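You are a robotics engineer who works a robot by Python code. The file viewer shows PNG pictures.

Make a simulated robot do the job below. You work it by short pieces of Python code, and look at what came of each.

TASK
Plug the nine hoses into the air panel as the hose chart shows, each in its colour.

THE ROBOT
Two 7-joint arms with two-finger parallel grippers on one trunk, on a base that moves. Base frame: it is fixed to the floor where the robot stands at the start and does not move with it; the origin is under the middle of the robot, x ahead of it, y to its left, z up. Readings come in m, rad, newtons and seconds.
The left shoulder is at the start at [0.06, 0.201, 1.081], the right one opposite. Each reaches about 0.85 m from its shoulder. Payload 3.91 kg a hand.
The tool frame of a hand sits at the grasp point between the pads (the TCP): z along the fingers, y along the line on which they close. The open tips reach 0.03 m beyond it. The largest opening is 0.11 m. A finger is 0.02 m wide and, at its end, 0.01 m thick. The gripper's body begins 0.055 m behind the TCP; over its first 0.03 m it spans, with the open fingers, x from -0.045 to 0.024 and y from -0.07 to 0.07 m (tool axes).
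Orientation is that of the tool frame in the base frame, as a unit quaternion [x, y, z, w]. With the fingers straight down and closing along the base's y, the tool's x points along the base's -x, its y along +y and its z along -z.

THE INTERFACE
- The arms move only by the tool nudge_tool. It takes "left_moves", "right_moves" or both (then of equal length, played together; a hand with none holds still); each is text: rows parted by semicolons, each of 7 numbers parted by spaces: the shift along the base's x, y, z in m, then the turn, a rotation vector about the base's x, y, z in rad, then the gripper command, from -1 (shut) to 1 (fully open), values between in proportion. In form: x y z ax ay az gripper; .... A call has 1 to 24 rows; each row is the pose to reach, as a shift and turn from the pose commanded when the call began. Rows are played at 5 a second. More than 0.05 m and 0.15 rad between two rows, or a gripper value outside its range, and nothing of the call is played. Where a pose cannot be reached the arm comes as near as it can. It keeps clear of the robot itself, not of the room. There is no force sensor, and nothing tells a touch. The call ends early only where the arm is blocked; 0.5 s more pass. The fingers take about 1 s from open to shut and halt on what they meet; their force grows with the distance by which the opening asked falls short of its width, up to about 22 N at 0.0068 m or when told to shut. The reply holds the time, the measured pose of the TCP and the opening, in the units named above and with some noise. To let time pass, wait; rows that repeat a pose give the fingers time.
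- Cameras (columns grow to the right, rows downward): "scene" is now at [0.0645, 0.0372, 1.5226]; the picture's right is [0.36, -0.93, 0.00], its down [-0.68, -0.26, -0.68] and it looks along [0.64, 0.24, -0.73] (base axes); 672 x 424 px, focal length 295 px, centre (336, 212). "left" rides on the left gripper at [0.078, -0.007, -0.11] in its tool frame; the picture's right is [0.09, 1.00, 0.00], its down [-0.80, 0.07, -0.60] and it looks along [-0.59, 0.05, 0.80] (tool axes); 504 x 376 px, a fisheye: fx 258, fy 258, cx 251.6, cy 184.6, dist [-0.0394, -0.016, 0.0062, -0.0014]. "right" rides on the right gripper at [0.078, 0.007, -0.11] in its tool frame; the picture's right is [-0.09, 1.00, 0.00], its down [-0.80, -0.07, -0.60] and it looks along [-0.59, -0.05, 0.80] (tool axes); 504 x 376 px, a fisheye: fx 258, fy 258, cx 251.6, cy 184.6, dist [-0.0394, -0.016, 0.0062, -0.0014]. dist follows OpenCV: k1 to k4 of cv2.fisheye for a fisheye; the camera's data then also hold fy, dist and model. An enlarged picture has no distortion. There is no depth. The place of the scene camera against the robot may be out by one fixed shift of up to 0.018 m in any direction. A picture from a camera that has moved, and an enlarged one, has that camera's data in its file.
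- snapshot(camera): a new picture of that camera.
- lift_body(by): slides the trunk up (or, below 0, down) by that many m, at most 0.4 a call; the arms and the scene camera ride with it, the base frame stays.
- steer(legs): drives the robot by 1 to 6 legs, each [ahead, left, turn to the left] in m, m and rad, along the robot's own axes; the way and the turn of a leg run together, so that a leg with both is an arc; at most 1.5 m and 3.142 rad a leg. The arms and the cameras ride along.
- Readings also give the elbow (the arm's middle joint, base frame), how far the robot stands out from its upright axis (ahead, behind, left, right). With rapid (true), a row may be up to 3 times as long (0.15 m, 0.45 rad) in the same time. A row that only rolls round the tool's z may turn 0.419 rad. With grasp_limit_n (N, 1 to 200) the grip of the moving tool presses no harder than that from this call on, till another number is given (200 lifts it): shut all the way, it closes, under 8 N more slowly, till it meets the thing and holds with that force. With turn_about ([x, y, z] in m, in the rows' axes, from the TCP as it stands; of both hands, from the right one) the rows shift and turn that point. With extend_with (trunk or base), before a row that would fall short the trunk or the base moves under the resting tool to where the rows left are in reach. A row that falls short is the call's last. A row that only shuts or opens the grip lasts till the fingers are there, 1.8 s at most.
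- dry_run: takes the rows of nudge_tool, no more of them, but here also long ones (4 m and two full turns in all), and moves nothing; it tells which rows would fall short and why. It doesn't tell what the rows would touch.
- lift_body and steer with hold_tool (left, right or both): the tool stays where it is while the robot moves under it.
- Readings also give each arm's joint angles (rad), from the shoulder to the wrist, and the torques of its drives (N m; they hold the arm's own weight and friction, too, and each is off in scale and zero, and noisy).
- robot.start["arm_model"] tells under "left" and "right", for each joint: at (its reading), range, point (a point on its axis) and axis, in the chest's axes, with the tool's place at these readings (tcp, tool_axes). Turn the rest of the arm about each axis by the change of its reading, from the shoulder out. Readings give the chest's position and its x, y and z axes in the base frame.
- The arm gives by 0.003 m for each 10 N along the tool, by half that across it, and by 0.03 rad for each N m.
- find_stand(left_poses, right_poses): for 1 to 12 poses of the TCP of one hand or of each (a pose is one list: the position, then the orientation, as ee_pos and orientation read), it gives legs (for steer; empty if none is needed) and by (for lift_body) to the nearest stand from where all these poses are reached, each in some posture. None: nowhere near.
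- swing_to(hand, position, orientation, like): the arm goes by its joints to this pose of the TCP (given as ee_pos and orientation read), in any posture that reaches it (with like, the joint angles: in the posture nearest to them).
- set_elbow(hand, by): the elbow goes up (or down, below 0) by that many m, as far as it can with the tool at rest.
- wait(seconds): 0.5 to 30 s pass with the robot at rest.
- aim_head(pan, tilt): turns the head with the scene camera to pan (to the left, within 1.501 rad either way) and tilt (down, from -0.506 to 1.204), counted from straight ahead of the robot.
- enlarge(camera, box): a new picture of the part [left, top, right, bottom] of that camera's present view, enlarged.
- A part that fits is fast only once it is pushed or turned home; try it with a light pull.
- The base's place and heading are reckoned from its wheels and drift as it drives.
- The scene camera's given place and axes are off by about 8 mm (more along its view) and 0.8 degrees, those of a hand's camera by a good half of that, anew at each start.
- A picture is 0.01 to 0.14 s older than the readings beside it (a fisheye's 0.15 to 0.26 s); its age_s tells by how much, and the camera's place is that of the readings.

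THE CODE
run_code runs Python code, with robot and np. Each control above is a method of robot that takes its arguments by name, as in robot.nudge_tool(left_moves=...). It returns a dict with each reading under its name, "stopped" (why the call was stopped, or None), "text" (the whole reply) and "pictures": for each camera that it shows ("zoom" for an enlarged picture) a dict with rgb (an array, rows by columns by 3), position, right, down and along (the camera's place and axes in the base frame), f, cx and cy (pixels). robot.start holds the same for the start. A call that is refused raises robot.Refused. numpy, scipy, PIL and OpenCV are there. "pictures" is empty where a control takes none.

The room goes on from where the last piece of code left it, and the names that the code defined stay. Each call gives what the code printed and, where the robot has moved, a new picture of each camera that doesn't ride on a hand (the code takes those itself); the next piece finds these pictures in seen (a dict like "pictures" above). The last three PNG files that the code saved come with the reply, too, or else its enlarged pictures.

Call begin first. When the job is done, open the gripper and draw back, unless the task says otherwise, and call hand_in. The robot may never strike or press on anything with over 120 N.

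Request:
begin()

```text
The code runs in /workdir/runs/start0.
time: 0.0
left_ee_pos: [0.3513, 0.443, 1.0844]
left_orientation: [0.0, 1.0, -0.001, -0.001]
left_finger_gap: 0.1101
left_joint angles: [0.466, 0.065, -0.026, 1.693, -0.325, 1.23, -0.407]
left_joint torques: [-2.18, -12.55, 1.42, -4.25, 0.06, -0.06, 0.03]
left_elbow: [0.0792, 0.3225, 1.3948]
right_ee_pos: [0.3698, 0.0745, 1.1787]
right_orientation: [0.0, 1.0, -0.001, -0.001]
right_finger_gap: 0.1103
right_joint angles: [-0.817, 0.559, 0.077, 1.326, -0.258, 1.536, 0.934]
right_joint torques: [-3.54, -10.97, 1.74, -6.83, 0.0, 0.0, 0.14]
right_elbow: [0.1863, -0.1759, 1.3936]
trunk travel left (down, up): [-0.525, 0.065]
robot x, y, heading: [-0.0016, 0.0013, 0.004]
stands out: [0.422, 0.287, 0.514, 0.298]
chest position: [0.0015, 0.0006, 1.0806]
chest axes: [[1.0, 0.0, -0.0013], [0.0, 1.0, -0.0011], [0.0013, 0.0011, 1.0]]
head pan, tilt: [0.367, 0.82]
at 0 s; pictures: scene
```

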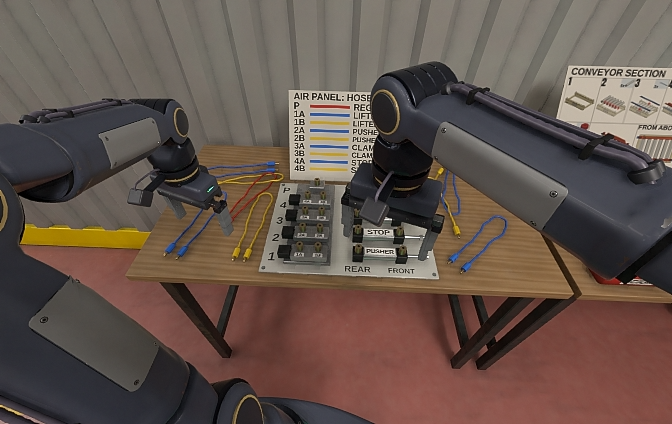

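```python
import json
from PIL import Image
s=robot.start
for k,v in s.items():
    if k not in('pictures',): print(k,v)
for k,p in s['pictures'].items():
    print(k,{a:b for a,b in p.items() if a!='rgb'})
def save(p,name):
    Image.fromarray(np.asarray(p['rgb']).astype(np.uint8)).save(name)
for c in('left','right'):
    r=robot.snapshot(camera=c)
    p=r['pictures'][c]; print({a:b for a,b in p.items() if a!='rgb'})
    save(p,c+'.png')
r=robot.enlarge(camera='scene',box=[130,70,530,320])
save(r['pictures']['zoom'],'z.png'); print(r['text']);print({a:b for a,b in r['pictures']['zoom'].items() if a!='rgb'}, r['pictures']['zoom']['rgb'].shape)
```

```text
stopped None
text time: 0.0
left_ee_pos: [0.3513, 0.443, 1.0844]
left_orientation: [0.0, 1.0, -0.001, -0.001]
left_finger_gap: 0.1101
left_joint angles: [0.466, 0.065, -0.026, 1.693, -0.325, 1.23, -0.407]
left_joint torques: [-2.18, -12.55, 1.42, -4.25, 0.06, -0.06, 0.03]
left_elbow: [0.0792, 0.3225, 1.3948]
right_ee_pos: [0.3698, 0.0745, 1.1787]
right_orientation: [0.0, 1.0, -0.001, -0.001]
right_finger_gap: 0.1103
right_joint angles: [-0.817, 0.559, 0.077, 1.326, -0.258, 1.536, 0.934]
right_joint torques: [-3.54, -10.97, 1.74, -6.83, 0.0, 0.0, 0.14]
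right_elbow: [0.1863, -0.1759, 1.3936]
trunk travel left (down, up): [-0.525, 0.065]
robot x, y, heading: [-0.0016, 0.0013, 0.004]
stands out: [0.422, 0.287, 0.514, 0.298]
chest position: [0.0015, 0.0006, 1.0806]
chest axes: [[1.0, 0.0, -0.0013], [0.0, 1.0, -0.0011], [0.0013, 0.0011, 1.0]]
head pan, tilt: [0.367, 0.82]
time 0.0
left_ee_pos [0.3513, 0.443, 1.0844]
left_orientation [0.0, 1.0, -0.001, -0.001]
left_finger_gap 0.1101
left_joint angles [0.466, 0.065, -0.026, 1.693, -0.325, 1.23, -0.407]
left_joint torques [-2.18, -12.55, 1.42, -4.25, 0.06, -0.06, 0.03]
left_elbow [0.0792, 0.3225, 1.3948]
right_ee_pos [0.3698, 0.0745, 1.1787]
right_orientation [0.0, 1.0, -0.001, -0.001]
right_finger_gap 0.1103
right_joint angles [-0.817, 0.559, 0.077, 1.326, -0.258, 1.536, 0.934]
right_joint torques [-3.54, -10.97, 1.74, -6.83, 0.0, 0.0, 0.14]
right_elbow [0.1863, -0.1759, 1.3936]
trunk travel left (down, up) [-0.525, 0.065]
robot x, y, heading [-0.0016, 0.0013, 0.004]
stands out [0.422, 0.287, 0.514, 0.298]
chest position [0.0015, 0.0006, 1.0806]
chest axes [[1.0, 0.0, -0.0013], [0.0, 1.0, -0.0011], [0.0013, 0.0011, 1.0]]
head pan, tilt [0.367, 0.82]
arm_model {'left': {'at': [0.4653, 0.06528, -0.02635, 1.69279, -0.32463, 1.22993, -0.40596], 'range': [[-2.25147, 2.25147], [-1.46608, 2.05949], [-2.56563, 2.56563], [0.03491, 2.6529], [-2.86234, 2.86234], [-2.00713, 2.00713], [-3.00197, 3.00197]], 'point': [[0.0588, 0.1452, -0.1507], [0.0586, 0.2002, 0.0005], [0.0643, 0.2376, 0.0946], [0.0778, 0.3248, 0.3141], [0.1643, 0.362, 0.2809], [0.3482, 0.441, 0.2104], [0.3483, 0.4411, 0.1404]], 'axis': [[-0.0012, 0.3419, 0.9398], [-0.4483, 0.8398, -0.3061], [-0.057, -0.3686, -0.9278], [-0.4717, 0.829, -0.3004], [-0.8664, -0.3725, 0.3325], [-0.3949, 0.9187, 0.0004], [-0.0016, -0.0012, 1.0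]], 'slides': [False, False, False, False, False, False, False], 'tcp': [0.3485, 0.4413, 0.0054], 'tool_axes': [[-1.0, 0.0, -0.0016], [0.0, 1.0, 0.0012], [0.0016, 0.0012, -1.0]]}, 'right': {'at': [-0.81716, 0.55938, 0.07662, 1.3261, -0.25901, 1.53537, 0.9341], 'range': [[-2.25147, 2.25147], [-1.46608, 2.05949], [-2.56563, 2.56563], [0.03491, 2.6529], [-2.86234, 2.86234], [-2.00713, 2.00713], [-3.00197, 3.00197]], 'point': [[0.0588, -0.1473, -0.151], [0.0586, -0.2026, 0.0001], [0.0953, -0.1953, 0.0943], [0.1809, -0.1783, 0.3142], [0.2403, -0.0982, 0.3109], [0.3665, 0.0722, 0.3039], [0.3666, 0.0724, 0.2339]], 'axis': [[0.0012, 0.344, -0.939], [-0.7296, 0.6425, 0.2344], [0.3618, 0.0718, 0.9295], [-0.7718, 0.5822, 0.2555], [0.5949, 0.8031, -0.0331], [-0.8036, 0.5952, -0.0004], [0.0017, 0.0016, -1.0]], 'slides': [False, False, False, False, False, False, False], 'tcp': [0.3668, 0.0726, 0.0989], 'tool_axes': [[-1.0, 0.0009, -0.0017], [0.0009, 1.0, 0.0016], [0.0017, 0.0016, -1.0]]}}
scene {'position': array([0.0645, 0.0372, 1.5226]), 'right': array([ 3.585e-01, -9.335e-01,  6.000e-04]), 'down': array([-0.6838, -0.263 , -0.6807]), 'along': array([ 0.6356,  0.2436, -0.7326]), 'f': 295.1, 'cx': 336.0, 'cy': 212.0, 'age_s': 0.071}
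right {'position': array([0.2916, 0.0821, 1.2879]), 'right': array([ 0.0895,  0.9959, -0.0014]), 'down': array([ 0.8014, -0.0712,  0.594 ]), 'along': array([ 0.5915, -0.0543, -0.8045]), 'f': 258.0, 'cx': 251.6, 'cy': 184.6, 'fy': 258.0, 'dist': array([-0.0394, -0.016 ,  0.0062, -0.0014]), 'model': 'fisheye', 'age_s': 0.235}
left {'position': array([0.2733, 0.4373, 1.1948]), 'right': array([-8.89e-02,  9.96e-01, -2.00e-04]), 'down': array([0.8023, 0.0717, 0.5926]), 'along': array([ 0.5903,  0.0524, -0.8056]), 'f': 258.0, 'cx': 251.6, 'cy': 184.6, 'fy': 258.0, 'dist': array([-0.0394, -0.016 ,  0.0062, -0.0014]), 'model': 'fisheye', 'age_s': 0.23}
{'position': array([0.2733, 0.4373, 1.1948]), 'right': array([-8.89e-02,  9.96e-01, -2.00e-04]), 'down': array([0.8023, 0.0717, 0.5926]), 'along': array([ 0.5903,  0.0524, -0.8056]), 'f': 258.0, 'cx': 251.6, 'cy': 184.6, 'fy': 258.0, 'dist': array([-0.0394, -0.016 ,  0.0062, -0.0014]), 'model': 'fisheye', 'age_s': 0.23}
{'position': array([0.2916, 0.0821, 1.2879]), 'right': array([ 0.0895,  0.9959, -0.0014]), 'down': array([ 0.8014, -0.0712,  0.594 ]), 'along': array([ 0.5915, -0.0543, -0.8045]), 'f': 258.0, 'cx': 251.6, 'cy': 184.6, 'fy': 258.0, 'dist': array([-0.0394, -0.016 ,  0.0062, -0.0014]), 'model': 'fisheye', 'age_s': 0.235}
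1.68 times; it has an f, cx and cy of its own
{'position': array([0.0645, 0.0372, 1.5226]), 'right': array([ 3.585e-01, -9.335e-01,  6.000e-04]), 'down': array([-0.6838, -0.263 , -0.6807]), 'along': array([ 0.6356,  0.2436, -0.7326]), 'f': 495.9, 'cx': 346.1, 'cy': 240.6, 'age_s': 0.071} (424, 672, 3)
at 0 s; pictures: left.png, right.png, z.png
```

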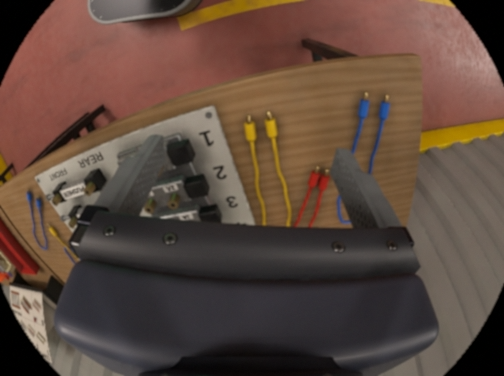

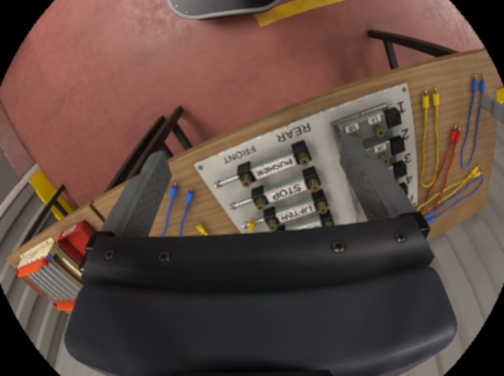

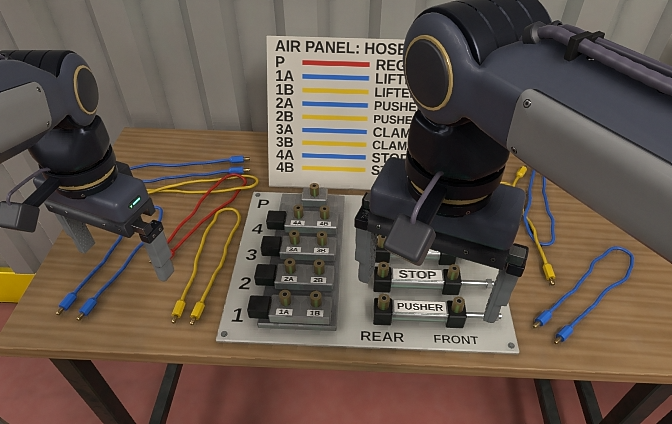

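```python
from scipy.spatial.transform import Rotation as R
import cv2, time
def rows(list_): return '; '.join(' '.join('%.5f'%x for x in r) for r in list_)
n=8
L=[[ -0.10*i/n,0.12*i/n,0.12*i/n,0,0,0,1] for i in range(1,n+1)]
Rr=[[0.0,-0.36*i/n,0.03*i/n,0,0,0,1] for i in range(1,n+1)]
r=robot.nudge_tool(left_moves=rows(L),right_moves=rows(Rr))
print(r['text'])
r=robot.enlarge(camera='scene',box=[270,80,450,194]); save(r['pictures']['zoom'],'z1.png')
r=robot.enlarge(camera='scene',box=[250,165,450,291]); save(r['pictures']['zoom'],'z2.png')
r=robot.enlarge(camera='scene',box=[130,70,560,341]); save(r['pictures']['zoom'],'z3.png')
```

```text
time: 2.9
left_ee_pos: [0.2498, 0.5645, 1.2042]
left_orientation: [0.0, 1.0, -0.001, -0.001]
left_finger_gap: 0.1101
left_joint angles: [0.649, -0.005, -0.223, 1.267, -0.223, 1.607, -0.913]
left_joint torques: [-1.22, -12.96, 0.79, -4.73, 0.04, 0.11, -0.08]
left_elbow: [0.0591, 0.3158, 1.4013]
right_ee_pos: [0.3669, -0.2853, 1.2101]
right_orientation: [-0.001, 1.0, -0.001, -0.001]
right_finger_gap: 0.1103
right_joint angles: [-0.318, -0.009, -0.201, 1.562, -0.351, 1.628, 0.105]
right_joint torques: [-2.16, -3.89, 2.4, -6.49, 0.01, -0.09, 0.11]
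right_elbow: [0.0575, -0.3189, 1.3979]
left joints allow a turn about the tool's z of: [2.094, -3.84]
right joints allow a turn about the tool's z of: [2.793, -2.967]
trunk travel left (down, up): [-0.525, 0.065]
robot x, y, heading: [-0.0016, 0.0013, 0.004]
stands out: [0.413, 0.287, 0.633, 0.381]
chest position: [0.0009, 0.0005, 1.0814]
chest axes: [[1.0, 0.0, -0.0009], [0.0, 1.0, -0.0004], [0.0009, 0.0004, 1.0]]
head pan, tilt: [0.367, 0.82]
at 3 s; pictures: scene, z1.png, z2.png, z3.png
```

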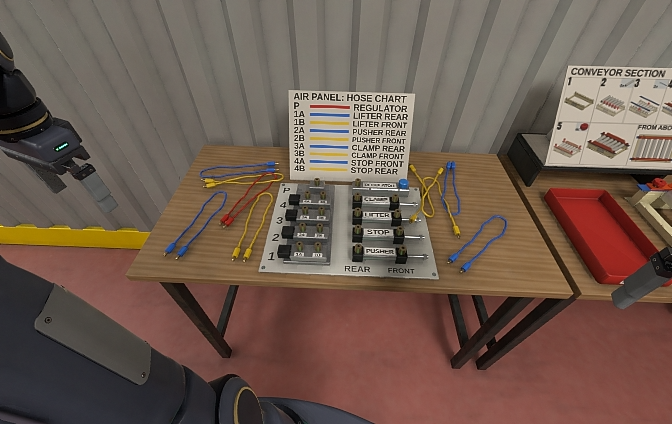

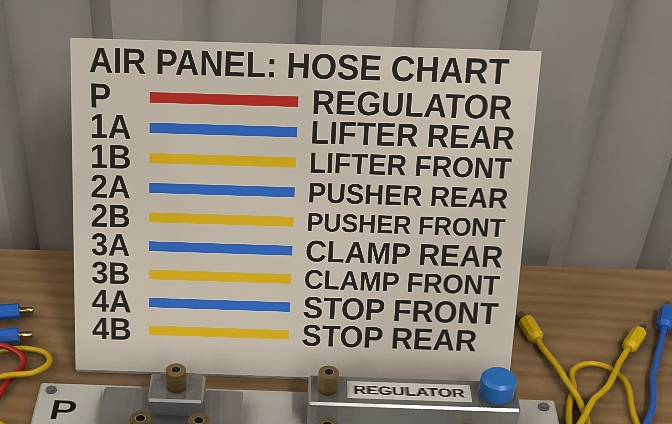

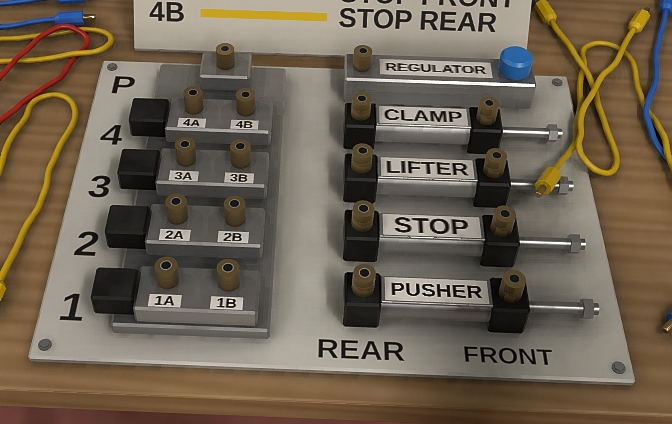

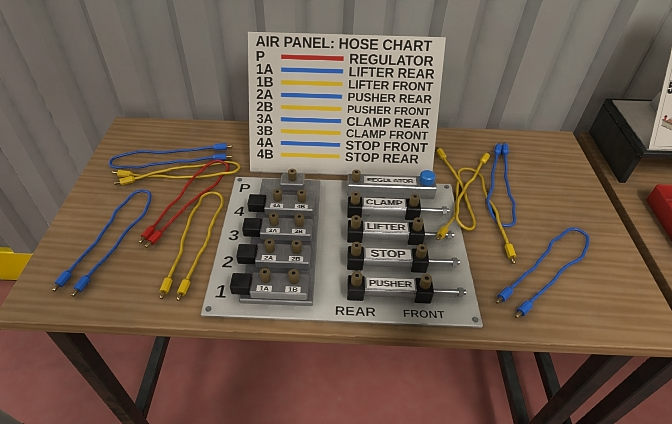

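```python
r=robot.enlarge(camera='scene',box=[140,150,330,270]); save(r['pictures']['zoom'],'z1.png')
r=robot.enlarge(camera='scene',box=[370,155,560,275]); save(r['pictures']['zoom'],'z2.png')
r=robot.enlarge(camera='scene',box=[215,215,327,286]); save(r['pictures']['zoom'],'z3.png')
```

```text
at 3 s; pictures: z1.png, z2.png, z3.png
```

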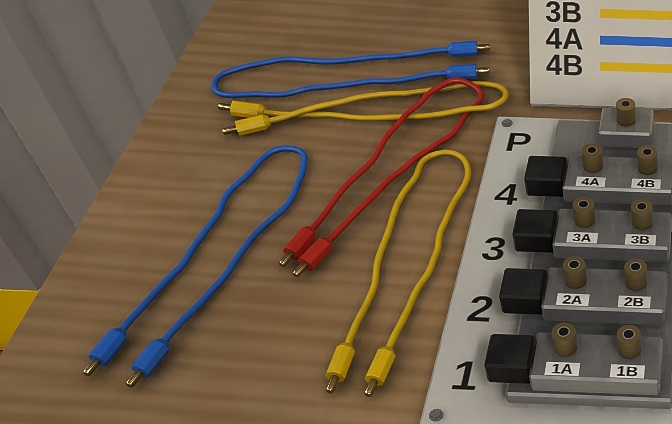

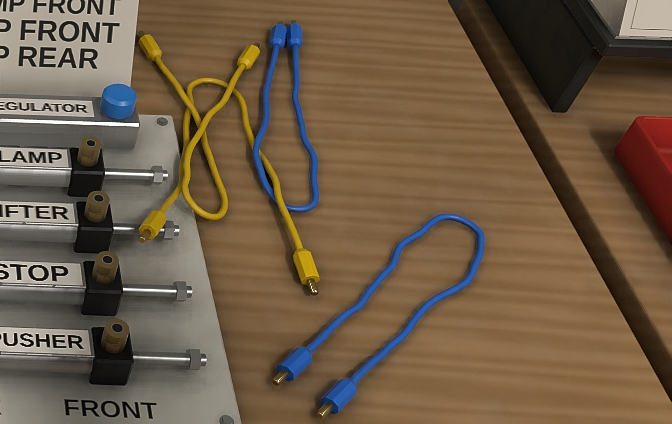

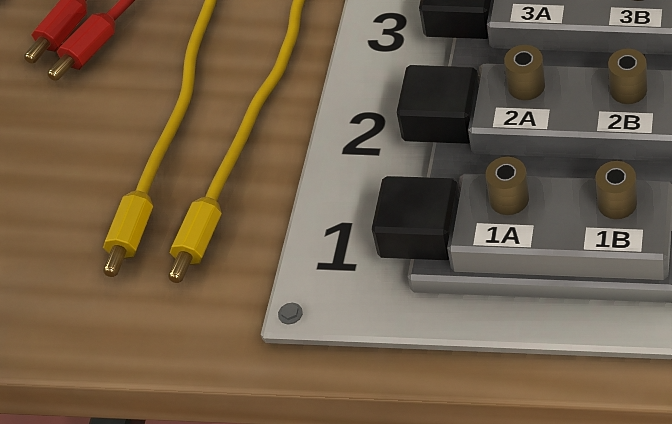

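```python
def ray(p,u,v):
    x=(u-p['cx'])/p['f']; y=(v-p['cy'])/p.get('fy',p['f'])
    if p.get('model')=='fisheye':
        td=np.hypot(x,y); k=p['dist']; t=td
        for _ in range(20):
            t=td/(1+k[0]*t**2+k[1]*t**4+k[2]*t**6+k[3]*t**8)
        sc=np.tan(t)/td if td>1e-9 else 1
        x*=sc;y*=sc
    d=np.array(p['right'])*x+np.array(p['down'])*y+np.array(p['along'])
    return np.array(p['position']),d/np.linalg.norm(d)
def proj(p,X):
    d=np.array(X)-p['position']; x=d@p['right'];y=d@p['down'];z=d@p['along']
    if p.get('model')=='fisheye':
        rr=np.hypot(x,y); t=np.arctan2(rr,z);k=p['dist']
        td=t*(1+k[0]*t**2+k[1]*t**4+k[2]*t**6+k[3]*t**8)
        return np.array([p['cx']+p['f']*td*x/rr,p['cy']+p['f']*td*y/rr])
    return np.array([p['cx']+p['f']*x/z,p['cy']+p['f']*y/z])
def tri(rays):
    A=np.zeros((3,3));b=np.zeros(3)
    for o,d in rays:
        M=np.eye(3)-np.outer(d,d);A+=M;b+=M@o
    X=np.linalg.solve(A,b)
    return X,[float(np.linalg.norm(np.cross(X-o,d))) for o,d in rays]
def onz(p,u,v,z):
    o,d=ray(p,u,v); return o+d*(z-o[2])/d[2]
np.set_printoptions(precision=4,suppress=True,linewidth=150)
D=np.array([-0.0394,-0.016,0.0062,-0.0014])
pl={'position':np.array([0.2733,0.4373,1.1948]),'right':np.array([-8.89e-02,9.96e-01,-2.00e-04]),'down':np.array([0.8023,0.0717,0.5926]),'along':np.array([0.5903,0.0524,-0.8056]),'f':258.,'cx':251.6,'cy':184.6,'dist':D,'model':'fisheye'}
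pr={'position':np.array([0.2916,0.0821,1.2879]),'right':np.array([0.0895,0.9959,-0.0014]),'down':np.array([0.8014,-0.0712,0.594]),'along':np.array([0.5915,-0.0543,-0.8045]),'f':258.,'cx':251.6,'cy':184.6,'dist':D,'model':'fisheye'}
ps=seen['scene']
print(tri([ray(pl,208,113),ray(pr,402,89),ray(ps,263.3,267)]))
print(tri([ray(pl,42,180),ray(pr,201,167),ray(ps,434.5,274.3)]))
print(tri([ray(pl,419,54),ray(ps,125,275)]))
for nm,uv in dict(tFL=(125,275),tFR=(573,292),tBL=(207,146),tBR=(494,153),pFL=(258.5,271),pFR=(438.5,278),pBL=(281,183),pBR=(420,187.5)).items():
    print(nm,onz(ps,*uv,0.76))
```

```text
(array([0.4139, 0.3837, 0.82  ]), [0.003085230451145726, 0.003007843584373095, 0.0058802157531130834])
(array([ 0.5821, -0.0626,  0.8037]), [0.008361380603884475, 0.006317089651628657, 0.013952905338650921])
(array([0.254 , 0.722 , 0.8141]), [0.004055551080370871, 0.004055551080370881])
tFL [0.2669 0.7796 0.76  ]
tFR [ 0.6782 -0.4436  0.76  ]
tBL [0.8951 0.9712 0.76  ]
tBR [ 1.2982 -0.2239  0.76  ]
pFL [0.4196 0.4198 0.76  ]
pFR [ 0.5877 -0.0835  0.76  ]
pBL [0.7932 0.5451 0.76  ]
pBR [0.9609 0.0364 0.76  ]
at 3 s; pictures: none, as the robot has not moved
```

```python
r=robot.steer(legs=[[0,0,0.32]])
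print(r['text'])
r=robot.aim_head(pan=0,tilt=0.85)
print(r['text']); 
print(r['pictures'].keys())
AM=robot.start['arm_model']
def fk(hand,q,full=False):
    m=AM[hand]; Rm=np.eye(3); t=np.zeros(3); pts=[];axs=[]
    for i in range(7):
        p=np.array(m['point'][i]);a=np.array(m['axis'][i]);a=a/np.linalg.norm(a)
        pts.append(Rm@p+t);axs.append(Rm@a)
        Ri=R.from_rotvec(a*(q[i]-m['at'][i])).as_matrix()
        t=Rm@(p-Ri@p)+t; Rm=Rm@Ri
    P=Rm@np.array(m['tcp'])+t; T=Rm@np.array(m['tool_axes']).T
    return (P,T,np.array(pts),np.array(axs)) if full else (P,T)
for h in('left','right'):
    P,T=fk(h,r[h+'_joint angles']); C=np.array(r['chest axes']).T
    print(C@P+r['chest position'], r[h+'_ee_pos'])
```

```text
time: 4.4
left_ee_pos: [0.0588, 0.6132, 1.205]
left_orientation: [-0.162, 0.987, -0.002, -0.001]
left_finger_gap: 0.1101
left_joint angles: [0.649, -0.005, -0.223, 1.265, -0.223, 1.609, -0.913]
left_joint torques: [-1.71, -11.95, 1.22, -4.74, -0.05, 0.02, 0.03]
left_elbow: [-0.0469, 0.3186, 1.3974]
right_ee_pos: [0.4399, -0.153, 1.2111]
right_orientation: [-0.16, 0.987, -0.001, -0.001]
right_finger_gap: 0.1103
right_joint angles: [-0.318, -0.007, -0.201, 1.562, -0.351, 1.628, 0.105]
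right_joint torques: [-2.19, -4.41, 2.19, -6.19, 0.08, -0.1, 0.16]
right_elbow: [0.1546, -0.2834, 1.401]
trunk travel left (down, up): [-0.525, 0.065]
robot x, y, heading: [0.0012, -0.0, 0.322]
stands out: [0.413, 0.287, 0.633, 0.382]
chest position: [0.0008, 0.0007, 1.0814]
chest axes: [[0.9479, 0.3186, -0.0009], [-0.3186, 0.9479, -0.0004], [0.0007, 0.0006, 1.0]]
head pan, tilt: [0.367, 0.82]
time: 5.7
left_ee_pos: [0.0592, 0.6132, 1.205]
left_orientation: [-0.161, 0.987, -0.001, -0.001]
left_finger_gap: 0.1101
left_joint angles: [0.649, -0.005, -0.223, 1.265, -0.223, 1.609, -0.913]
left_joint torques: [-1.7, -12.5, 1.1, -4.92, 0.06, 0.0, 0.02]
left_elbow: [-0.0469, 0.3186, 1.3974]
right_ee_pos: [0.4397, -0.1531, 1.211]
right_orientation: [-0.16, 0.987, -0.001, -0.001]
right_finger_gap: 0.1103
right_joint angles: [-0.318, -0.007, -0.201, 1.562, -0.351, 1.627, 0.106]
right_joint torques: [-2.17, -3.99, 2.22, -6.61, -0.02, -0.05, 0.12]
right_elbow: [0.1546, -0.2834, 1.401]
trunk travel left (down, up): [-0.525, 0.065]
robot x, y, heading: [0.0012, -0.0, 0.321]
stands out: [0.413, 0.287, 0.633, 0.381]
chest position: [0.0008, 0.0007, 1.0814]
chest axes: [[0.9482, 0.3178, -0.0009], [-0.3178, 0.9482, -0.0004], [0.0007, 0.0007, 1.0]]
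head pan, tilt: [0.002, 0.85]
dict_keys([])
[0.0577 0.6117 1.2066] [0.0592, 0.6132, 1.205]
[ 0.4389 -0.1552  1.2109] [0.4397, -0.1531, 1.211]
at 6 s; pictures: scene
```

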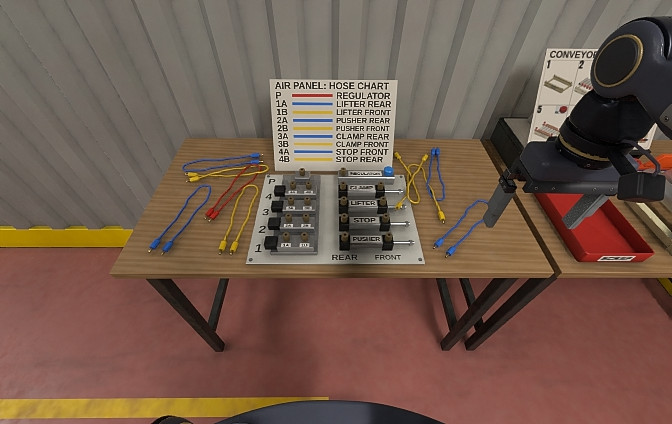

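```python
TH=0.322
RT=R.from_rotvec([0,0,TH]).as_matrix()   # table -> base
ST={}
def upd(r):
    if 'left_ee_pos' in r:
        ST.update({k:v for k,v in r.items() if k not in('pictures',)})
    if r.get('stopped'): print('STOPPED:',r['stopped'])
    return r
upd(r)
def pose(h):
    return RT.T@np.array(ST[h+'_ee_pos']), RT.T@R.from_quat(ST[h+'_orientation']).as_matrix()
def camT(p):
    q=dict(p)
    for k in('position','right','down','along'): q[k]=RT.T@np.array(p[k],float)
    return q
def snap(c,name=None):
    r=robot.snapshot(camera=c); p=camT(r['pictures'][c])
    if name: save(p,name)
    return p
def zoom(c,box,name=None):
    r=robot.enlarge(camera=c,box=[int(round(b)) for b in box]); p=camT(r['pictures']['zoom'])
    if name: save(p,name)
    return p
r=robot.snapshot(camera='right'); print(r.keys(), r['text']); save(r['pictures']['right'],'right.png')
p=zoom('scene',[470,100,672,240],'z1.png')
p=zoom('right',[100,130,226,224],'z2.png'); print({a:b for a,b in p.items() if a!='rgb'},p['rgb'].shape)
```

```text
dict_keys(['stopped', 'text', 'taken', 'pictures']) taken
{'position': array([ 0.2909, -0.2786,  1.3203]), 'right': array([ 0.0876,  0.9962, -0.003 ]), 'down': array([ 0.8019, -0.0687,  0.5934]), 'along': array([ 0.591 , -0.0544, -0.8048]), 'f': 847.0, 'cx': 588.3, 'cy': 281.9, 'age_s': 0.224} (504, 504, 3)
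at 6 s; pictures: right.png, z1.png, z2.png
```

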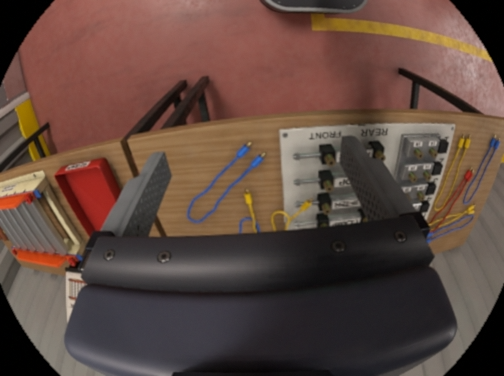

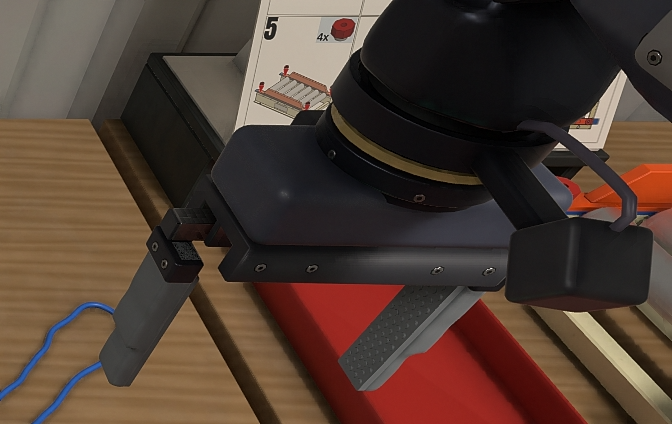

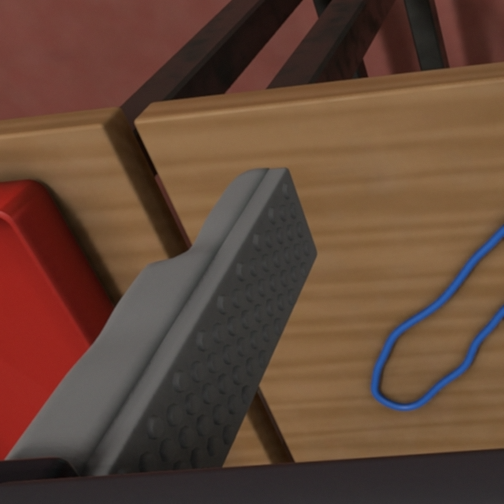

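```python
R0=np.diag([-1.,1,-1])
def ori(yaw,tilt,roll=0):
    return R.from_rotvec([0,0,np.radians(yaw)]).as_matrix()@R.from_rotvec([np.radians(roll),0,0]).as_matrix()@R.from_rotvec([0,-np.radians(tilt),0]).as_matrix()@R0
GR={'left':1.0,'right':1.0}
def gval(gap): return float(np.clip(gap/0.055-1,-1,1))
def mkrows(dp,rv,g,step=0.04,astep=0.12,nmin=1):
    n=max(nmin,int(np.ceil(np.linalg.norm(dp)/step)),int(np.ceil(np.linalg.norm(rv)/astep)))
    return [list(RT@dp*i/n)+list(RT@rv*i/n)+[g] for i in range(1,n+1)]
def rel(h,dp,rv=(0,0,0),g=None,step=0.04,astep=0.12,nmin=1,**kw):
    if g is not None: GR[h]=g
    dp=np.array(dp,float);rv=np.array(rv,float)
    n=max(nmin,int(np.ceil(np.linalg.norm(dp)/step)),int(np.ceil(np.linalg.norm(rv)/astep)))
    k=int(np.ceil(n/24))
    for j in range(k):
        rw=mkrows(dp/k,rv/k,GR[h],step,astep,int(np.ceil(nmin/k)))
        r=upd(robot.nudge_tool(**{h+'_moves':rows(rw)},**kw))
        if r.get('stopped'): break
    return r
def go(h,P,Rm=None,g=None,fix=0,**kw):
    for it in range(1+fix):
        p,T=pose(h)
        rv=R.from_matrix(Rm@T.T).as_rotvec() if Rm is not None else np.zeros(3)
        r=rel(h,np.array(P)-p,rv,g,**kw)
        if r.get('stopped'): print(r['text']); break
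    p,T=pose(h)
    e=np.array(P)-p; ea=np.linalg.norm(R.from_matrix(Rm@T.T).as_rotvec()) if Rm is not None else 0
    if np.linalg.norm(e)>0.005 or ea>0.03: print('go err',h,e,ea)
    return r
def dry(h,P,Rm):
    p,T=pose(h); rv=R.from_matrix(Rm@T.T).as_rotvec()
    rw=mkrows(np.array(P)-p,rv,GR[h],0.1,0.3)
    return robot.dry_run(**{h+'_moves':rows(rw)})['text']
print(pose('right'),pose('left'))
print(dry('right',[0.66,-0.05,1.08],ori(0,0)))
r=go('right',[0.66,-0.05,1.08],ori(0,0)); print(r['text'])
p=snap('right','right.png')
p=zoom('right',[152,30,352,230],'z1.png')
```

```text
(array([ 0.3687, -0.2844,  1.211 ]), array([[-1.    ,  0.0006, -0.0023],
       [ 0.0006,  1.    , -0.0017],
       [ 0.0023, -0.0017, -1.    ]])) (array([0.2502, 0.5629, 1.205 ]), array([[-1.    , -0.0014, -0.0023],
       [-0.0014,  1.    , -0.0017],
       [ 0.0023, -0.0017, -1.    ]]))
every row is in reach
time: 8.4
left_ee_pos: [0.0588, 0.6135, 1.2049]
left_orientation: [-0.161, 0.987, -0.001, -0.001]
left_finger_gap: 0.1101
left_joint angles: [0.649, -0.009, -0.225, 1.267, -0.223, 1.609, -0.915]
left_joint torques: [-1.6, -11.68, 1.14, -5.12, 0.08, 0.01, 0.0]
left_elbow: [-0.0449, 0.3176, 1.3957]
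right_ee_pos: [0.6399, 0.1616, 1.0788]
right_orientation: [-0.16, 0.987, -0.001, -0.001]
right_finger_gap: 0.1103
right_joint angles: [-0.347, 1.286, -0.115, 0.138, -0.229, 1.824, 0.264]
right_joint torques: [-7.11, -21.1, 0.03, -6.44, -0.01, -0.15, 0.14]
right_elbow: [0.3869, -0.0089, 1.2072]
right joints allow a turn about the tool's z of: [2.618, -3.142]
trunk travel left (down, up): [-0.525, 0.065]
robot x, y, heading: [0.0012, -0.0, 0.321]
stands out: [0.705, 0.287, 0.634, 0.291]
chest position: [0.0022, 0.0018, 1.0801]
chest axes: [[0.9482, 0.3178, -0.0018], [-0.3178, 0.9482, -0.0011], [0.0013, 0.0016, 1.0]]
head pan, tilt: [0.002, 0.85]
at 8 s; pictures: scene, right.png, z1.png
```

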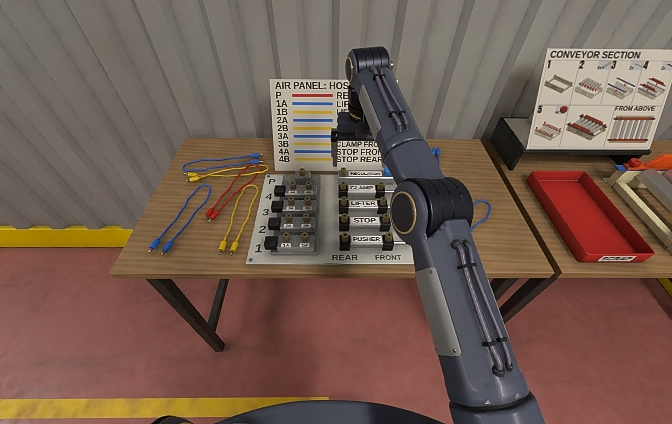

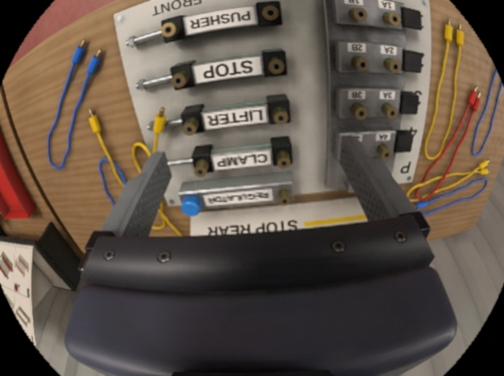

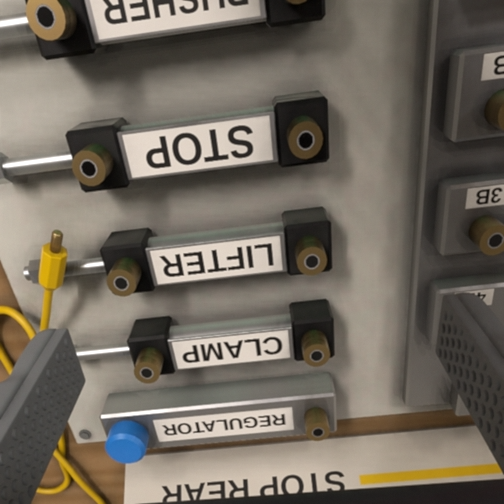

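```python
pz=p
ps=camT(seen['scene'])
zs=zoom('scene',[240,165,400,266],'z2.png')
r=go('right',[0.45,-0.25,1.12],ori(0,0))
zs=zoom('scene',[240,165,430,285],'z2.png')
print(zs['position'])
upd(robot.aim_head(pan=0,tilt=1.2))
ps2=snap('scene','s2.png')
print(ps2['position'])
upd(robot.aim_head(pan=0,tilt=0.85))
```

```text
[0.0685 0.0009 1.5197]
[0.0379 0.0008 1.4908]
at 13 s; pictures: scene, z2.png, s2.png
```

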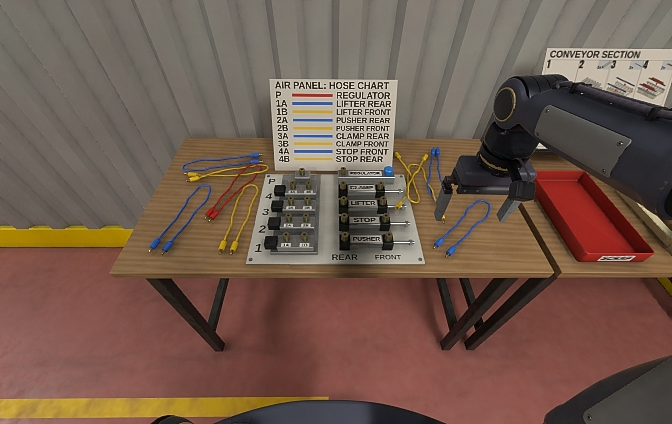

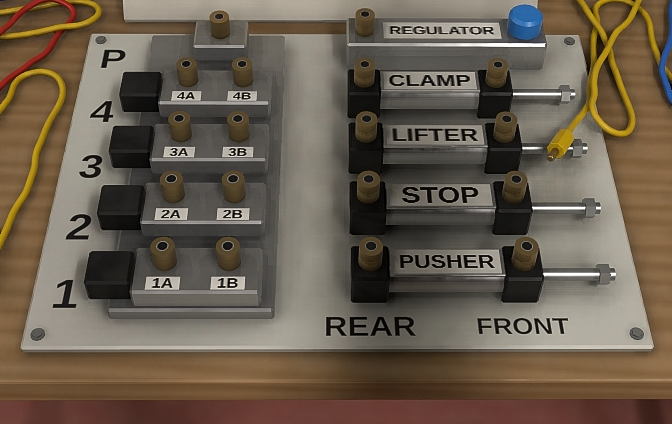

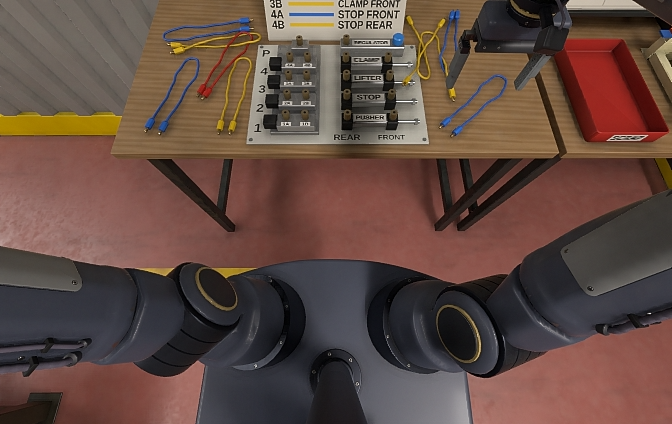

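```python
for nm,a,b in [('STOPR',(305.5,139.5),(368.5,180)),('STOPF',(89.5,168.5),(516,180)),('LIFR',(312,261),(366,120)),('LIFF',(121,283.5),(506.5,119)),('CLR',(316.5,355),(364.5,64)),('CLF',(146.5,373),(497.5,63.5)),('REG',(318,431.5),(365,14)),('3B',(496,240.5),(238,119.5))]:
    print(nm,tri([ray(pz,*a),ray(zs,*b)]))
print('screw',tri([ray(pz,85,436),ray(zs,569,41)]))
for z in(0.8,0.81): print('edge',onz(ps2,336,156,z),onz(ps2,112,153,z),onz(ps2,555,155,z))
for z in(0.3,0.8,0.9,0.95): print('torso',onz(ps2,336,259,z))
ps=camT(seen['scene'])
for nm,uv in dict(b1=(153,247),b2=(166,248),y1=(223,246),y2=(235,246),r1=(210,213),r2=(215,215),yf=(192,175),yf2=(194,179),bf=(256,155),bf2=(256,161),y3=(398,155),y4=(425,157),b3=(433,151),b4=(438,151),y5=(441,214),b5=(439,243),b6=(452,251),chartL=(274,170),chartR=(393,170),back=(336,139)).items():
    print(nm,onz(ps,*uv,0.81))
```

```text
STOPR (array([ 0.6402, -0.0192,  0.8503]), [0.003284107416514101, 0.003284107416514114])
STOPF (array([ 0.647 , -0.1499,  0.8425]), [0.001299969324668258, 0.0012999693246681901])
LIFR (array([ 0.7184, -0.0172,  0.8427]), [0.004598638786171959, 0.004598638786171961])
LIFF (array([ 0.7288, -0.1514,  0.8324]), [0.0012689091047665716, 0.0012689091047665628])
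CLR (array([ 0.7962, -0.0158,  0.8396]), [0.005968892021627792, 0.005968892021627703])
CLF (array([ 0.8175, -0.1533,  0.8184]), [0.0011331008836042433, 0.0011331008836042483])
REG (array([ 0.8767, -0.0163,  0.8352]), [0.007852384123954677, 0.007852384123954717])
3B (array([0.7034, 0.0963, 0.8633]), [0.006895385066063646, 0.006895385066063681])
screw (array([ 0.934 , -0.255 ,  0.7493]), [0.00660470020932588, 0.006604700209325902])
edge [0.4676 0.0015 0.8   ] [0.4754 0.6105 0.8   ] [ 0.4723 -0.5927  0.8   ]
edge [0.4613 0.0015 0.81  ] [0.469  0.6017 0.81  ] [ 0.466  -0.5842  0.81  ]
torso [0.2929 0.0008 0.3   ]
torso [0.1858 0.0008 0.8   ]
torso [0.1644 0.0008 0.9   ]
torso [0.1537 0.0008 0.95  ]
b1 [0.5533 0.5312 0.81  ]
b2 [0.55   0.4923 0.81  ]
y1 [0.5574 0.3296 0.81  ]
y2 [0.5575 0.2948 0.81  ]
r1 [0.684  0.4033 0.81  ]
r2 [0.6757 0.3851 0.81  ]
yf [0.8642 0.5189 0.81  ]
yf2 [0.8431 0.505  0.81  ]
bf [0.9795 0.3102 0.81  ]
bf2 [0.9434 0.3037 0.81  ]
y3 [ 0.9811 -0.2356  0.81  ]
y4 [ 0.9692 -0.337   0.81  ]
b3 [ 1.0065 -0.3755  0.81  ]
b4 [ 1.0066 -0.3951  0.81  ]
y5 [ 0.6818 -0.3315  0.81  ]
b5 [ 0.5697 -0.2996  0.81  ]
b6 [ 0.5419 -0.3305  0.81  ]
chartL [0.8923 0.2287 0.81  ]
chartR [ 0.8936 -0.2055  0.81  ]
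back [1.0847 0.003  0.81  ]
at 13 s; pictures: none, as the robot has not moved
```

```python
from scipy.optimize import least_squares
def chest():
    return RT.T@np.array(ST['chest position']), RT.T@np.array(ST['chest axes']).T
def ik(h,P,Rm,q0=None,ch=None,n=12,margin=0.08,seed=0,allsol=False,wq=0.002):
    c,C=ch if ch is not None else chest()
    Pl=C.T@(np.array(P)-c); Rl=C.T@Rm
    rg=np.array(AM[h]['range']); lo=rg[:,0]+margin; hi=rg[:,1]-margin
    rng=np.random.default_rng(seed); sols=[]
    starts=([np.array(q0)] if q0 is not None else [])+[rng.uniform(lo,hi)*np.array([.6,.6,.6,1,.8,.9,1]) for _ in range(n)]
    for s in starts:
        q=np.clip(s,lo+1e-3,hi-1e-3)
        for it in range(60):
            p,T,pts,axs=fk(h,q,True)
            e=np.r_[Pl-p,0.2*R.from_matrix(Rl@T.T).as_rotvec()]
            if np.linalg.norm(e)<3e-4: break
            J=np.vstack([np.cross(axs,p-pts).T,0.2*axs.T])
            act=np.ones(7,bool)
            for _ in range(3):
                Ja=J*act; dq=Ja.T@np.linalg.solve(Ja@Ja.T+1e-4*np.eye(6),e)
                bad=((q<=lo+1e-6)&(dq<0))|((q>=hi-1e-6)&(dq>0))
                if not bad.any(): break
                act&=~bad
            dq*=min(1,0.5/max(1e-9,np.abs(dq).max()))
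            q=np.clip(q+dq,lo,hi)
        if np.linalg.norm(e)<1e-3:
            el=C@pts[3]+c; wr=C@pts[5]+c
            if el[2]>0.98: sols.append((float(min((q-rg[:,0]).min(),(rg[:,1]-q).min())),q,el))
    sols.sort(key=lambda s:-s[0])
    return sols if allsol else (sols[0] if sols else None)
t0=time.time()
for d in(0.10,0.18):
  ch=(np.array([d,0,1.13]),np.eye(3))
  print('d',d)
  for h,pt,yaw,tilt in [('left',(0.56,0.12,0.88),0,40),('left',(0.56,0.12,0.88),-45,40),('left',(0.85,0.12,0.88),0,40),('left',(0.56,-0.15,0.87),0,40),('right',(0.56,-0.02,0.87),0,40),('right',(0.85,-0.02,0.87),0,40),('right',(0.56,0.15,0.87),30,40),
      ('left',(0.56,0.31,0.815),0,-50),('left',(0.56,0.31,0.815),0,-45),('left',(0.56,0.51,0.815),-15,-45),('left',(0.68,0.40,0.815),-20,-45),('left',(0.68,0.40,0.815),-20,0),('left',(0.86,0.52,0.815),-90,-45),('left',(0.96,0.31,0.815),90,-45),('right',(0.98,-0.24,0.815),180,-45),('right',(1.0,-0.38,0.815),180,-45),('right',(0.56,-0.31,0.815),-30,-45),('right',(0.68,-0.33,0.815),0,-45)]:
    Rm=ori(yaw,tilt); P=np.array(pt)-0.02*Rm[:,2]
    s=ik(h,P,Rm,ch=ch,n=8)
    print(h,pt,yaw,tilt,None if s is None else (round(s[0],2),s[1].round(2),s[2].round(2)))
print(time.time()-t0)
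```

```text
d 0.1
left (0.56, 0.12, 0.88) 0 40 (0.4, array([ 0.33,  1.02,  0.56,  2.25, -2.45,  1.06,  2.15]), array([0.43, 0.35, 1.27]))
left (0.56, 0.12, 0.88) -45 40 (0.5, array([-0.18,  0.83, -0.39,  2.15, -1.02, -0.55,  0.17]), array([0.4 , 0.24, 1.36]))
left (0.85, 0.12, 0.88) 0 40 (0.82, array([-0.02,  1.24,  0.13,  1.08, -1.38,  0.41,  1.1 ]), array([0.48, 0.23, 1.24]))
left (0.56, -0.15, 0.87) 0 40 (0.74, array([-0.71,  1.28,  0.19,  1.64, -1.76,  0.88,  2.26]), array([0.4 , 0.04, 1.29]))
right (0.56, -0.02, 0.87) 0 40 (0.56, array([-0.13,  1.12,  0.4 ,  2.09, -2.25,  1.05,  2.34]), array([ 0.46, -0.22,  1.28]))
right (0.85, -0.02, 0.87) 0 40 (0.67, array([-0.24,  1.39,  0.03,  0.92,  1.91, -0.48, -2.  ]), array([ 0.48, -0.15,  1.22]))
right (0.56, 0.15, 0.87) 30 40 (0.85, array([-0.73,  1.18, -0.03,  1.81,  0.79, -0.45, -0.73]), array([ 0.39, -0.05,  1.32]))
left (0.56, 0.31, 0.815) 0 -50 (0.23, array([ 0.04,  1.52, -0.75,  0.72,  0.21,  1.78, -0.31]), array([0.5 , 0.22, 1.14]))
left (0.56, 0.31, 0.815) 0 -45 (0.37, array([ 0.02,  1.44, -0.67,  0.85,  0.15,  1.64, -0.29]), array([0.49, 0.22, 1.17]))
left (0.56, 0.51, 0.815) -15 -45 (0.28, array([ 0.42,  1.48, -0.42,  0.42, -0.38,  1.72, -0.66]), array([0.47, 0.34, 1.11]))
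left (0.68, 0.4, 0.815) -20 -45 None
left (0.68, 0.4, 0.815) -20 0 (0.95, array([ 0.38,  1.11, -0.04,  1.03, -0.37,  0.9 , -0.53]), array([0.44, 0.36, 1.23]))
left (0.86, 0.52, 0.815) -90 -45 None
left (0.96, 0.31, 0.815) 90 -45 None
right (0.98, -0.24, 0.815) 180 -45 None
right (1.0, -0.38, 0.815) 180 -45 None
right (0.56, -0.31, 0.815) -30 -45 (0.36, array([ 0.46,  1.31,  0.15,  0.86, -0.29,  1.65,  0.35]), array([ 0.45, -0.37,  1.16]))
right (0.68, -0.33, 0.815) 0 -45 None
d 0.18
left (0.56, 0.12, 0.88) 0 40 (0.16, array([ 0.34,  1.11,  0.59,  2.49, -2.53,  1.34,  2.3 ]), array([0.52, 0.35, 1.24]))
left (0.56, 0.12, 0.88) -45 40 (0.24, array([ 0.  ,  0.77, -0.23,  2.41, -0.7 , -0.62, -0.31]), array([0.47, 0.28, 1.36]))
left (0.85, 0.12, 0.88) 0 40 (0.96, array([ 0.05,  1.1 ,  0.23,  1.48,  1.19, -0.49, -1.48]), array([0.54, 0.27, 1.27]))
left (0.56, -0.15, 0.87) 0 40 (0.6, array([-0.44,  1.46,  0.69,  1.81, -2.03,  1.41,  2.31]), array([0.54, 0.08, 1.22]))
right (0.56, -0.02, 0.87) 0 40 (0.36, array([-0.14,  1.21,  0.51,  2.29, -2.27,  1.32,  2.5 ]), array([ 0.55, -0.2 ,  1.26]))
right (0.85, -0.02, 0.87) 0 40 (0.84, array([-0.29,  1.22,  0.01,  1.34,  1.43, -0.47, -1.41]), array([ 0.54, -0.16,  1.27]))
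right (0.56, 0.15, 0.87) 30 40 (0.66, array([-1.49,  1.38, -0.67,  2.  , -0.24, -0.36,  1.  ]), array([0.27, 0.09, 1.3 ]))
left (0.56, 0.31, 0.815) 0 -50 (0.51, array([-0.14,  1.45, -0.91,  1.22,  0.34,  1.5 , -0.47]), array([0.57, 0.17, 1.19]))
left (0.56, 0.31, 0.815) 0 -45 (0.63, array([-0.15,  1.37, -0.85,  1.3 ,  0.3 ,  1.38, -0.45]), array([0.57, 0.18, 1.21]))
left (0.56, 0.51, 0.815) -15 -45 (0.66, array([ 0.28,  1.28, -0.67,  1.02, -0.2 ,  1.34, -0.67]), array([0.55, 0.32, 1.19]))
left (0.68, 0.4, 0.815) -20 -45 (0.31, array([ 0.14,  1.54, -0.72,  0.52, -0.05,  1.7 , -0.61]), array([0.57, 0.25, 1.12]))
left (0.68, 0.4, 0.815) -20 0 (1.13, array([ 0.43,  0.93, -0.06,  1.42, -0.43,  0.68, -0.48]), array([0.49, 0.37, 1.28]))
left (0.86, 0.52, 0.815) -90 -45 None
left (0.96, 0.31, 0.815) 90 -45 None
right (0.98, -0.24, 0.815) 180 -45 (0.54, array([-0.08,  1.52, -0.69,  0.76, -1.96, -0.23, -0.91]), array([ 0.57, -0.18,  1.16]))
right (1.0, -0.38, 0.815) 180 -45 (0.16, array([ 0.28,  1.64, -0.85,  0.2 , -2.13, -0.53, -0.67]), array([ 0.56, -0.28,  1.08]))
right (0.56, -0.31, 0.815) -30 -45 (0.61, array([ 0.51,  1.12,  0.08,  1.29, -0.27,  1.39,  0.33]), array([ 0.5 , -0.39,  1.22]))
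right (0.68, -0.33, 0.815) 0 -45 (0.15, array([ 0.17,  1.55, -0.52,  0.45,  0.01,  1.85, -0.24]), array([ 0.57, -0.26,  1.12]))
6.723855495452881
at 13 s; pictures: none, as the robot has not moved
```

```python
upd(robot.lift_body(by=0.045))
r=upd(robot.steer(legs=[[0.18,0,0]]))
print(r['text'])
upd(robot.aim_head(pan=0,tilt=1.0))
go('right',[0.55,-0.42,1.15],ori(0,0))
print(pose('right')[0],pose('left')[0],chest())
```

```text
time: 16.2
left_ee_pos: [0.2304, 0.673, 1.2481]
left_orientation: [-0.162, 0.987, -0.001, -0.001]
left_finger_gap: 0.1101
left_joint angles: [0.639, -0.003, -0.234, 1.264, -0.223, 1.611, -0.913]
left_joint torques: [-1.49, -13.6, 0.85, -4.65, 0.02, 0.1, -0.15]
left_elbow: [0.1278, 0.3771, 1.4427]
right_ee_pos: [0.683, -0.0335, 1.1679]
right_orientation: [-0.162, 0.987, 0.0, 0.001]
right_finger_gap: 0.1103
right_joint angles: [-0.244, 0.272, -0.187, 1.548, -0.307, 1.356, 0.134]
right_joint torques: [-3.53, -9.74, 1.85, -6.49, -0.09, 0.01, 0.17]
right_elbow: [0.4071, -0.17, 1.4373]
trunk travel left (down, up): [-0.569, 0.021]
robot x, y, heading: [0.1735, 0.0559, 0.326]
stands out: [0.498, 0.287, 0.634, 0.354]
chest position: [0.1754, 0.0587, 1.1245]
chest axes: [[0.9471, 0.3209, -0.0018], [-0.3209, 0.9471, -0.0006], [0.0015, 0.0011, 1.0]]
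head pan, tilt: [0.002, 0.85]
[ 0.5491 -0.4196  1.1496] [0.4301 0.5645 1.2493] (array([0.1839, 0.0001, 1.1253]), array([[ 1.    , -0.0048,  0.0009],
       [ 0.0048,  1.    ,  0.0003],
       [-0.001 , -0.0003,  1.    ]]))
at 19 s; pictures: scene
```

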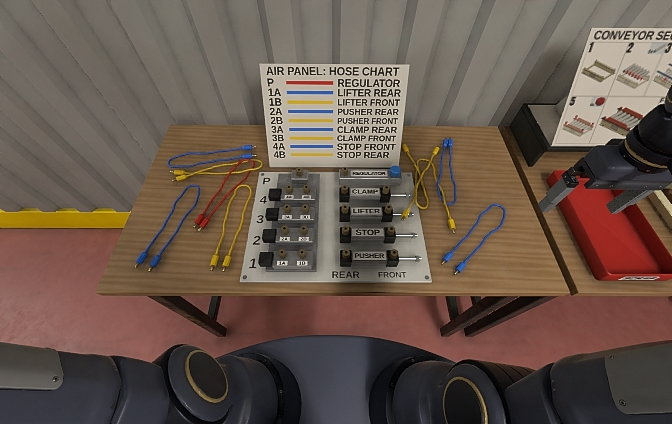

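```python
zs=zoom('scene',[240,160,440,286],'z2.png')
r=go('right',[0.64,-0.08,1.0],ori(0,0))
p=snap('right','right.png')
pz=zoom('right',[172,20,332,180],'z1.png')
print(pose('right'))
```

```text
(array([ 0.6418, -0.0814,  1.0003]), array([[-1.    ,  0.0026, -0.0026],
       [ 0.0026,  1.    , -0.0036],
       [ 0.0026, -0.0036, -1.    ]]))
at 21 s; pictures: scene, z2.png, right.png, z1.png
```

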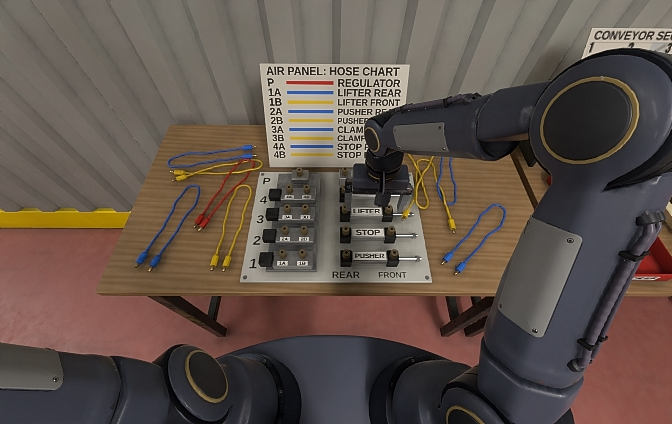

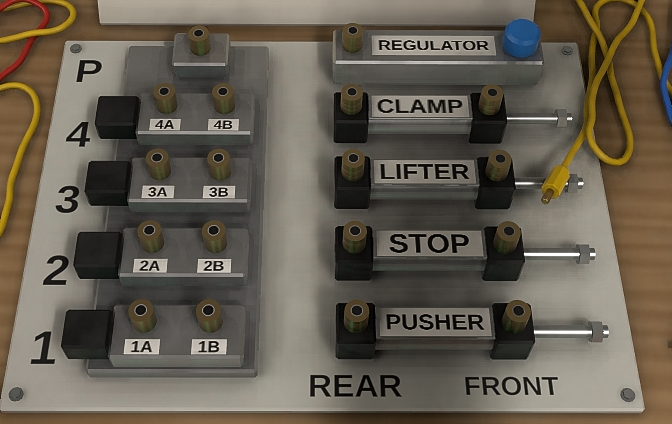

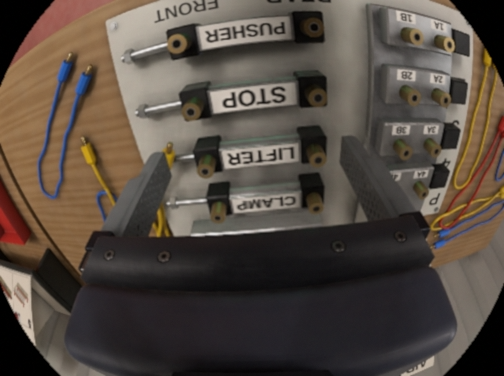

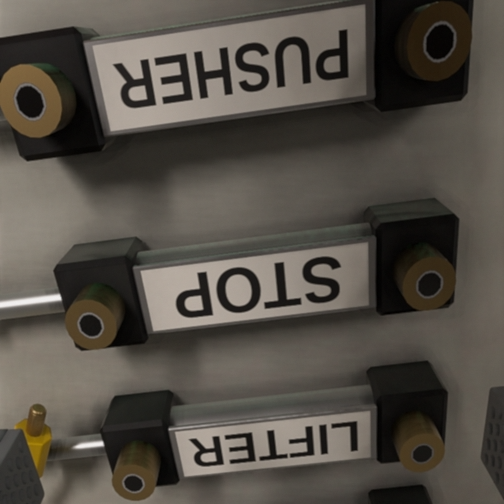

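```python
uv0={'P':(198.5,33),'4A':(164,91),'4B':(222.5,91),'3A':(157.5,158),'3B':(219,158),'2A':(150,230.5),'2B':(213.5,230.5),'1A':(141,310.5),'1B':(208,310.5),
'REG':(351.5,30),'CLR':(351.5,92.5),'CLF':(492,92.5),'LIR':(353,158.5),'LIF':(500,158.5),'STR':(354.5,230.5),'STF':(509.5,230.5),'PUR':(356.5,310.5),'PUF':(519,310.5)}
zs_ports=zs
for nm,a in [('PUR',(439,41)),('PUF',(30,102)),('STR',(429,285)),('STF',(90,325)),('LIR',(422,453)),('LIF',(133,483))]:
    print(nm,tri([ray(pz,*a),ray(zs,*uv0[nm])]))
def projN(p,X):
    d=np.asarray(X)-p['position']; x=d@p['right'];y=d@p['down'];z=d@p['along']
    if p.get('model')=='fisheye':
        rr=np.hypot(x,y)+1e-12; t=np.arctan2(rr,z);k=p['dist']
        td=t*(1+k[0]*t**2+k[1]*t**4+k[2]*t**6+k[3]*t**8)
        return np.stack([p['cx']+p['f']*td*x/rr,p['cy']+p['f']*td*y/rr],-1)
    return np.stack([p['cx']+p['f']*x/z,p['cy']+p['f']*y/z],-1)
def rectify(p,C,half,res,e1=(0,-1,0),e2=(-1,0,0)):
    n=int(round(half/res)); a=np.arange(-n,n+1)*res
    X=np.array(C)+a[None,:,None]*np.array(e1)+a[:,None,None]*np.array(e2)
    uv=projN(p,X).astype(np.float32)
    return cv2.remap(np.ascontiguousarray(p['rgb']).astype(np.uint8),uv[...,0],uv[...,1],cv2.INTER_LINEAR),X
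X=onz(pz,429,285,0.855)
im,_=rectify(pz,X,0.015,0.00006); Image.fromarray(im).save('z1.png')
g=im.mean(2); c=g.shape[0]//2
yy,xx=np.mgrid[:g.shape[0],:g.shape[1]]; rr=np.hypot(xx-c,yy-c)*0.06
print([(round(r_,1),int(g[(rr>=r_)&(rr<r_+0.3)].mean())) for r_ in np.arange(0,11,0.3)])
```

```text
PUR (array([ 0.5659, -0.0193,  0.852 ]), [0.005247361339582772, 0.0052473613395829346])
PUF (array([ 0.5735, -0.1551,  0.832 ]), [0.0022618958695560156, 0.002261895869555985])
STR (array([ 0.6398, -0.018 ,  0.8533]), [0.008068749521306734, 0.00806874952130655])
STF (array([ 0.6704, -0.1641,  0.7901]), [0.00297229177683813, 0.0029722917768382094])
LIR (array([ 0.6933, -0.0203,  0.8839]), [0.009681744369761337, 0.009681744369761077])
LIF (array([ 0.8044, -0.1796,  0.7169]), [0.009483991437322184, 0.009483991437322117])
[(np.float64(0.0), 15), (np.float64(0.3), 15), (np.float64(0.6), 15), (np.float64(0.9), 15), (np.float64(1.2), 15), (np.float64(1.5), 15), (np.float64(1.8), 15), (np.float64(2.1), 15), (np.float64(2.4), 15), (np.float64(2.7), 15), (np.float64(3.0), 15), (np.float64(3.3), 15), (np.float64(3.6), 16), (np.float64(3.9), 24), (np.float64(4.2), 40), (np.float64(4.5), 56), (np.float64(4.8), 62), (np.float64(5.1), 57), (np.float64(5.4), 48), (np.float64(5.7), 43), (np.float64(6.0), 41), (np.float64(6.3), 41), (np.float64(6.6), 41), (np.float64(6.9), 41), (np.float64(7.2), 41), (np.float64(7.5), 41), (np.float64(7.8), 41), (np.float64(8.1), 41), (np.float64(8.4), 41), (np.float64(8.7), 41), (np.float64(9.0), 41), (np.float64(9.3), 41), (np.float64(9.6), 41), (np.float64(9.9), 40), (np.float64(10.2), 39), (np.float64(10.5), 38), (np.float64(10.8), 38)]
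at 21 s; pictures: z1.png
```

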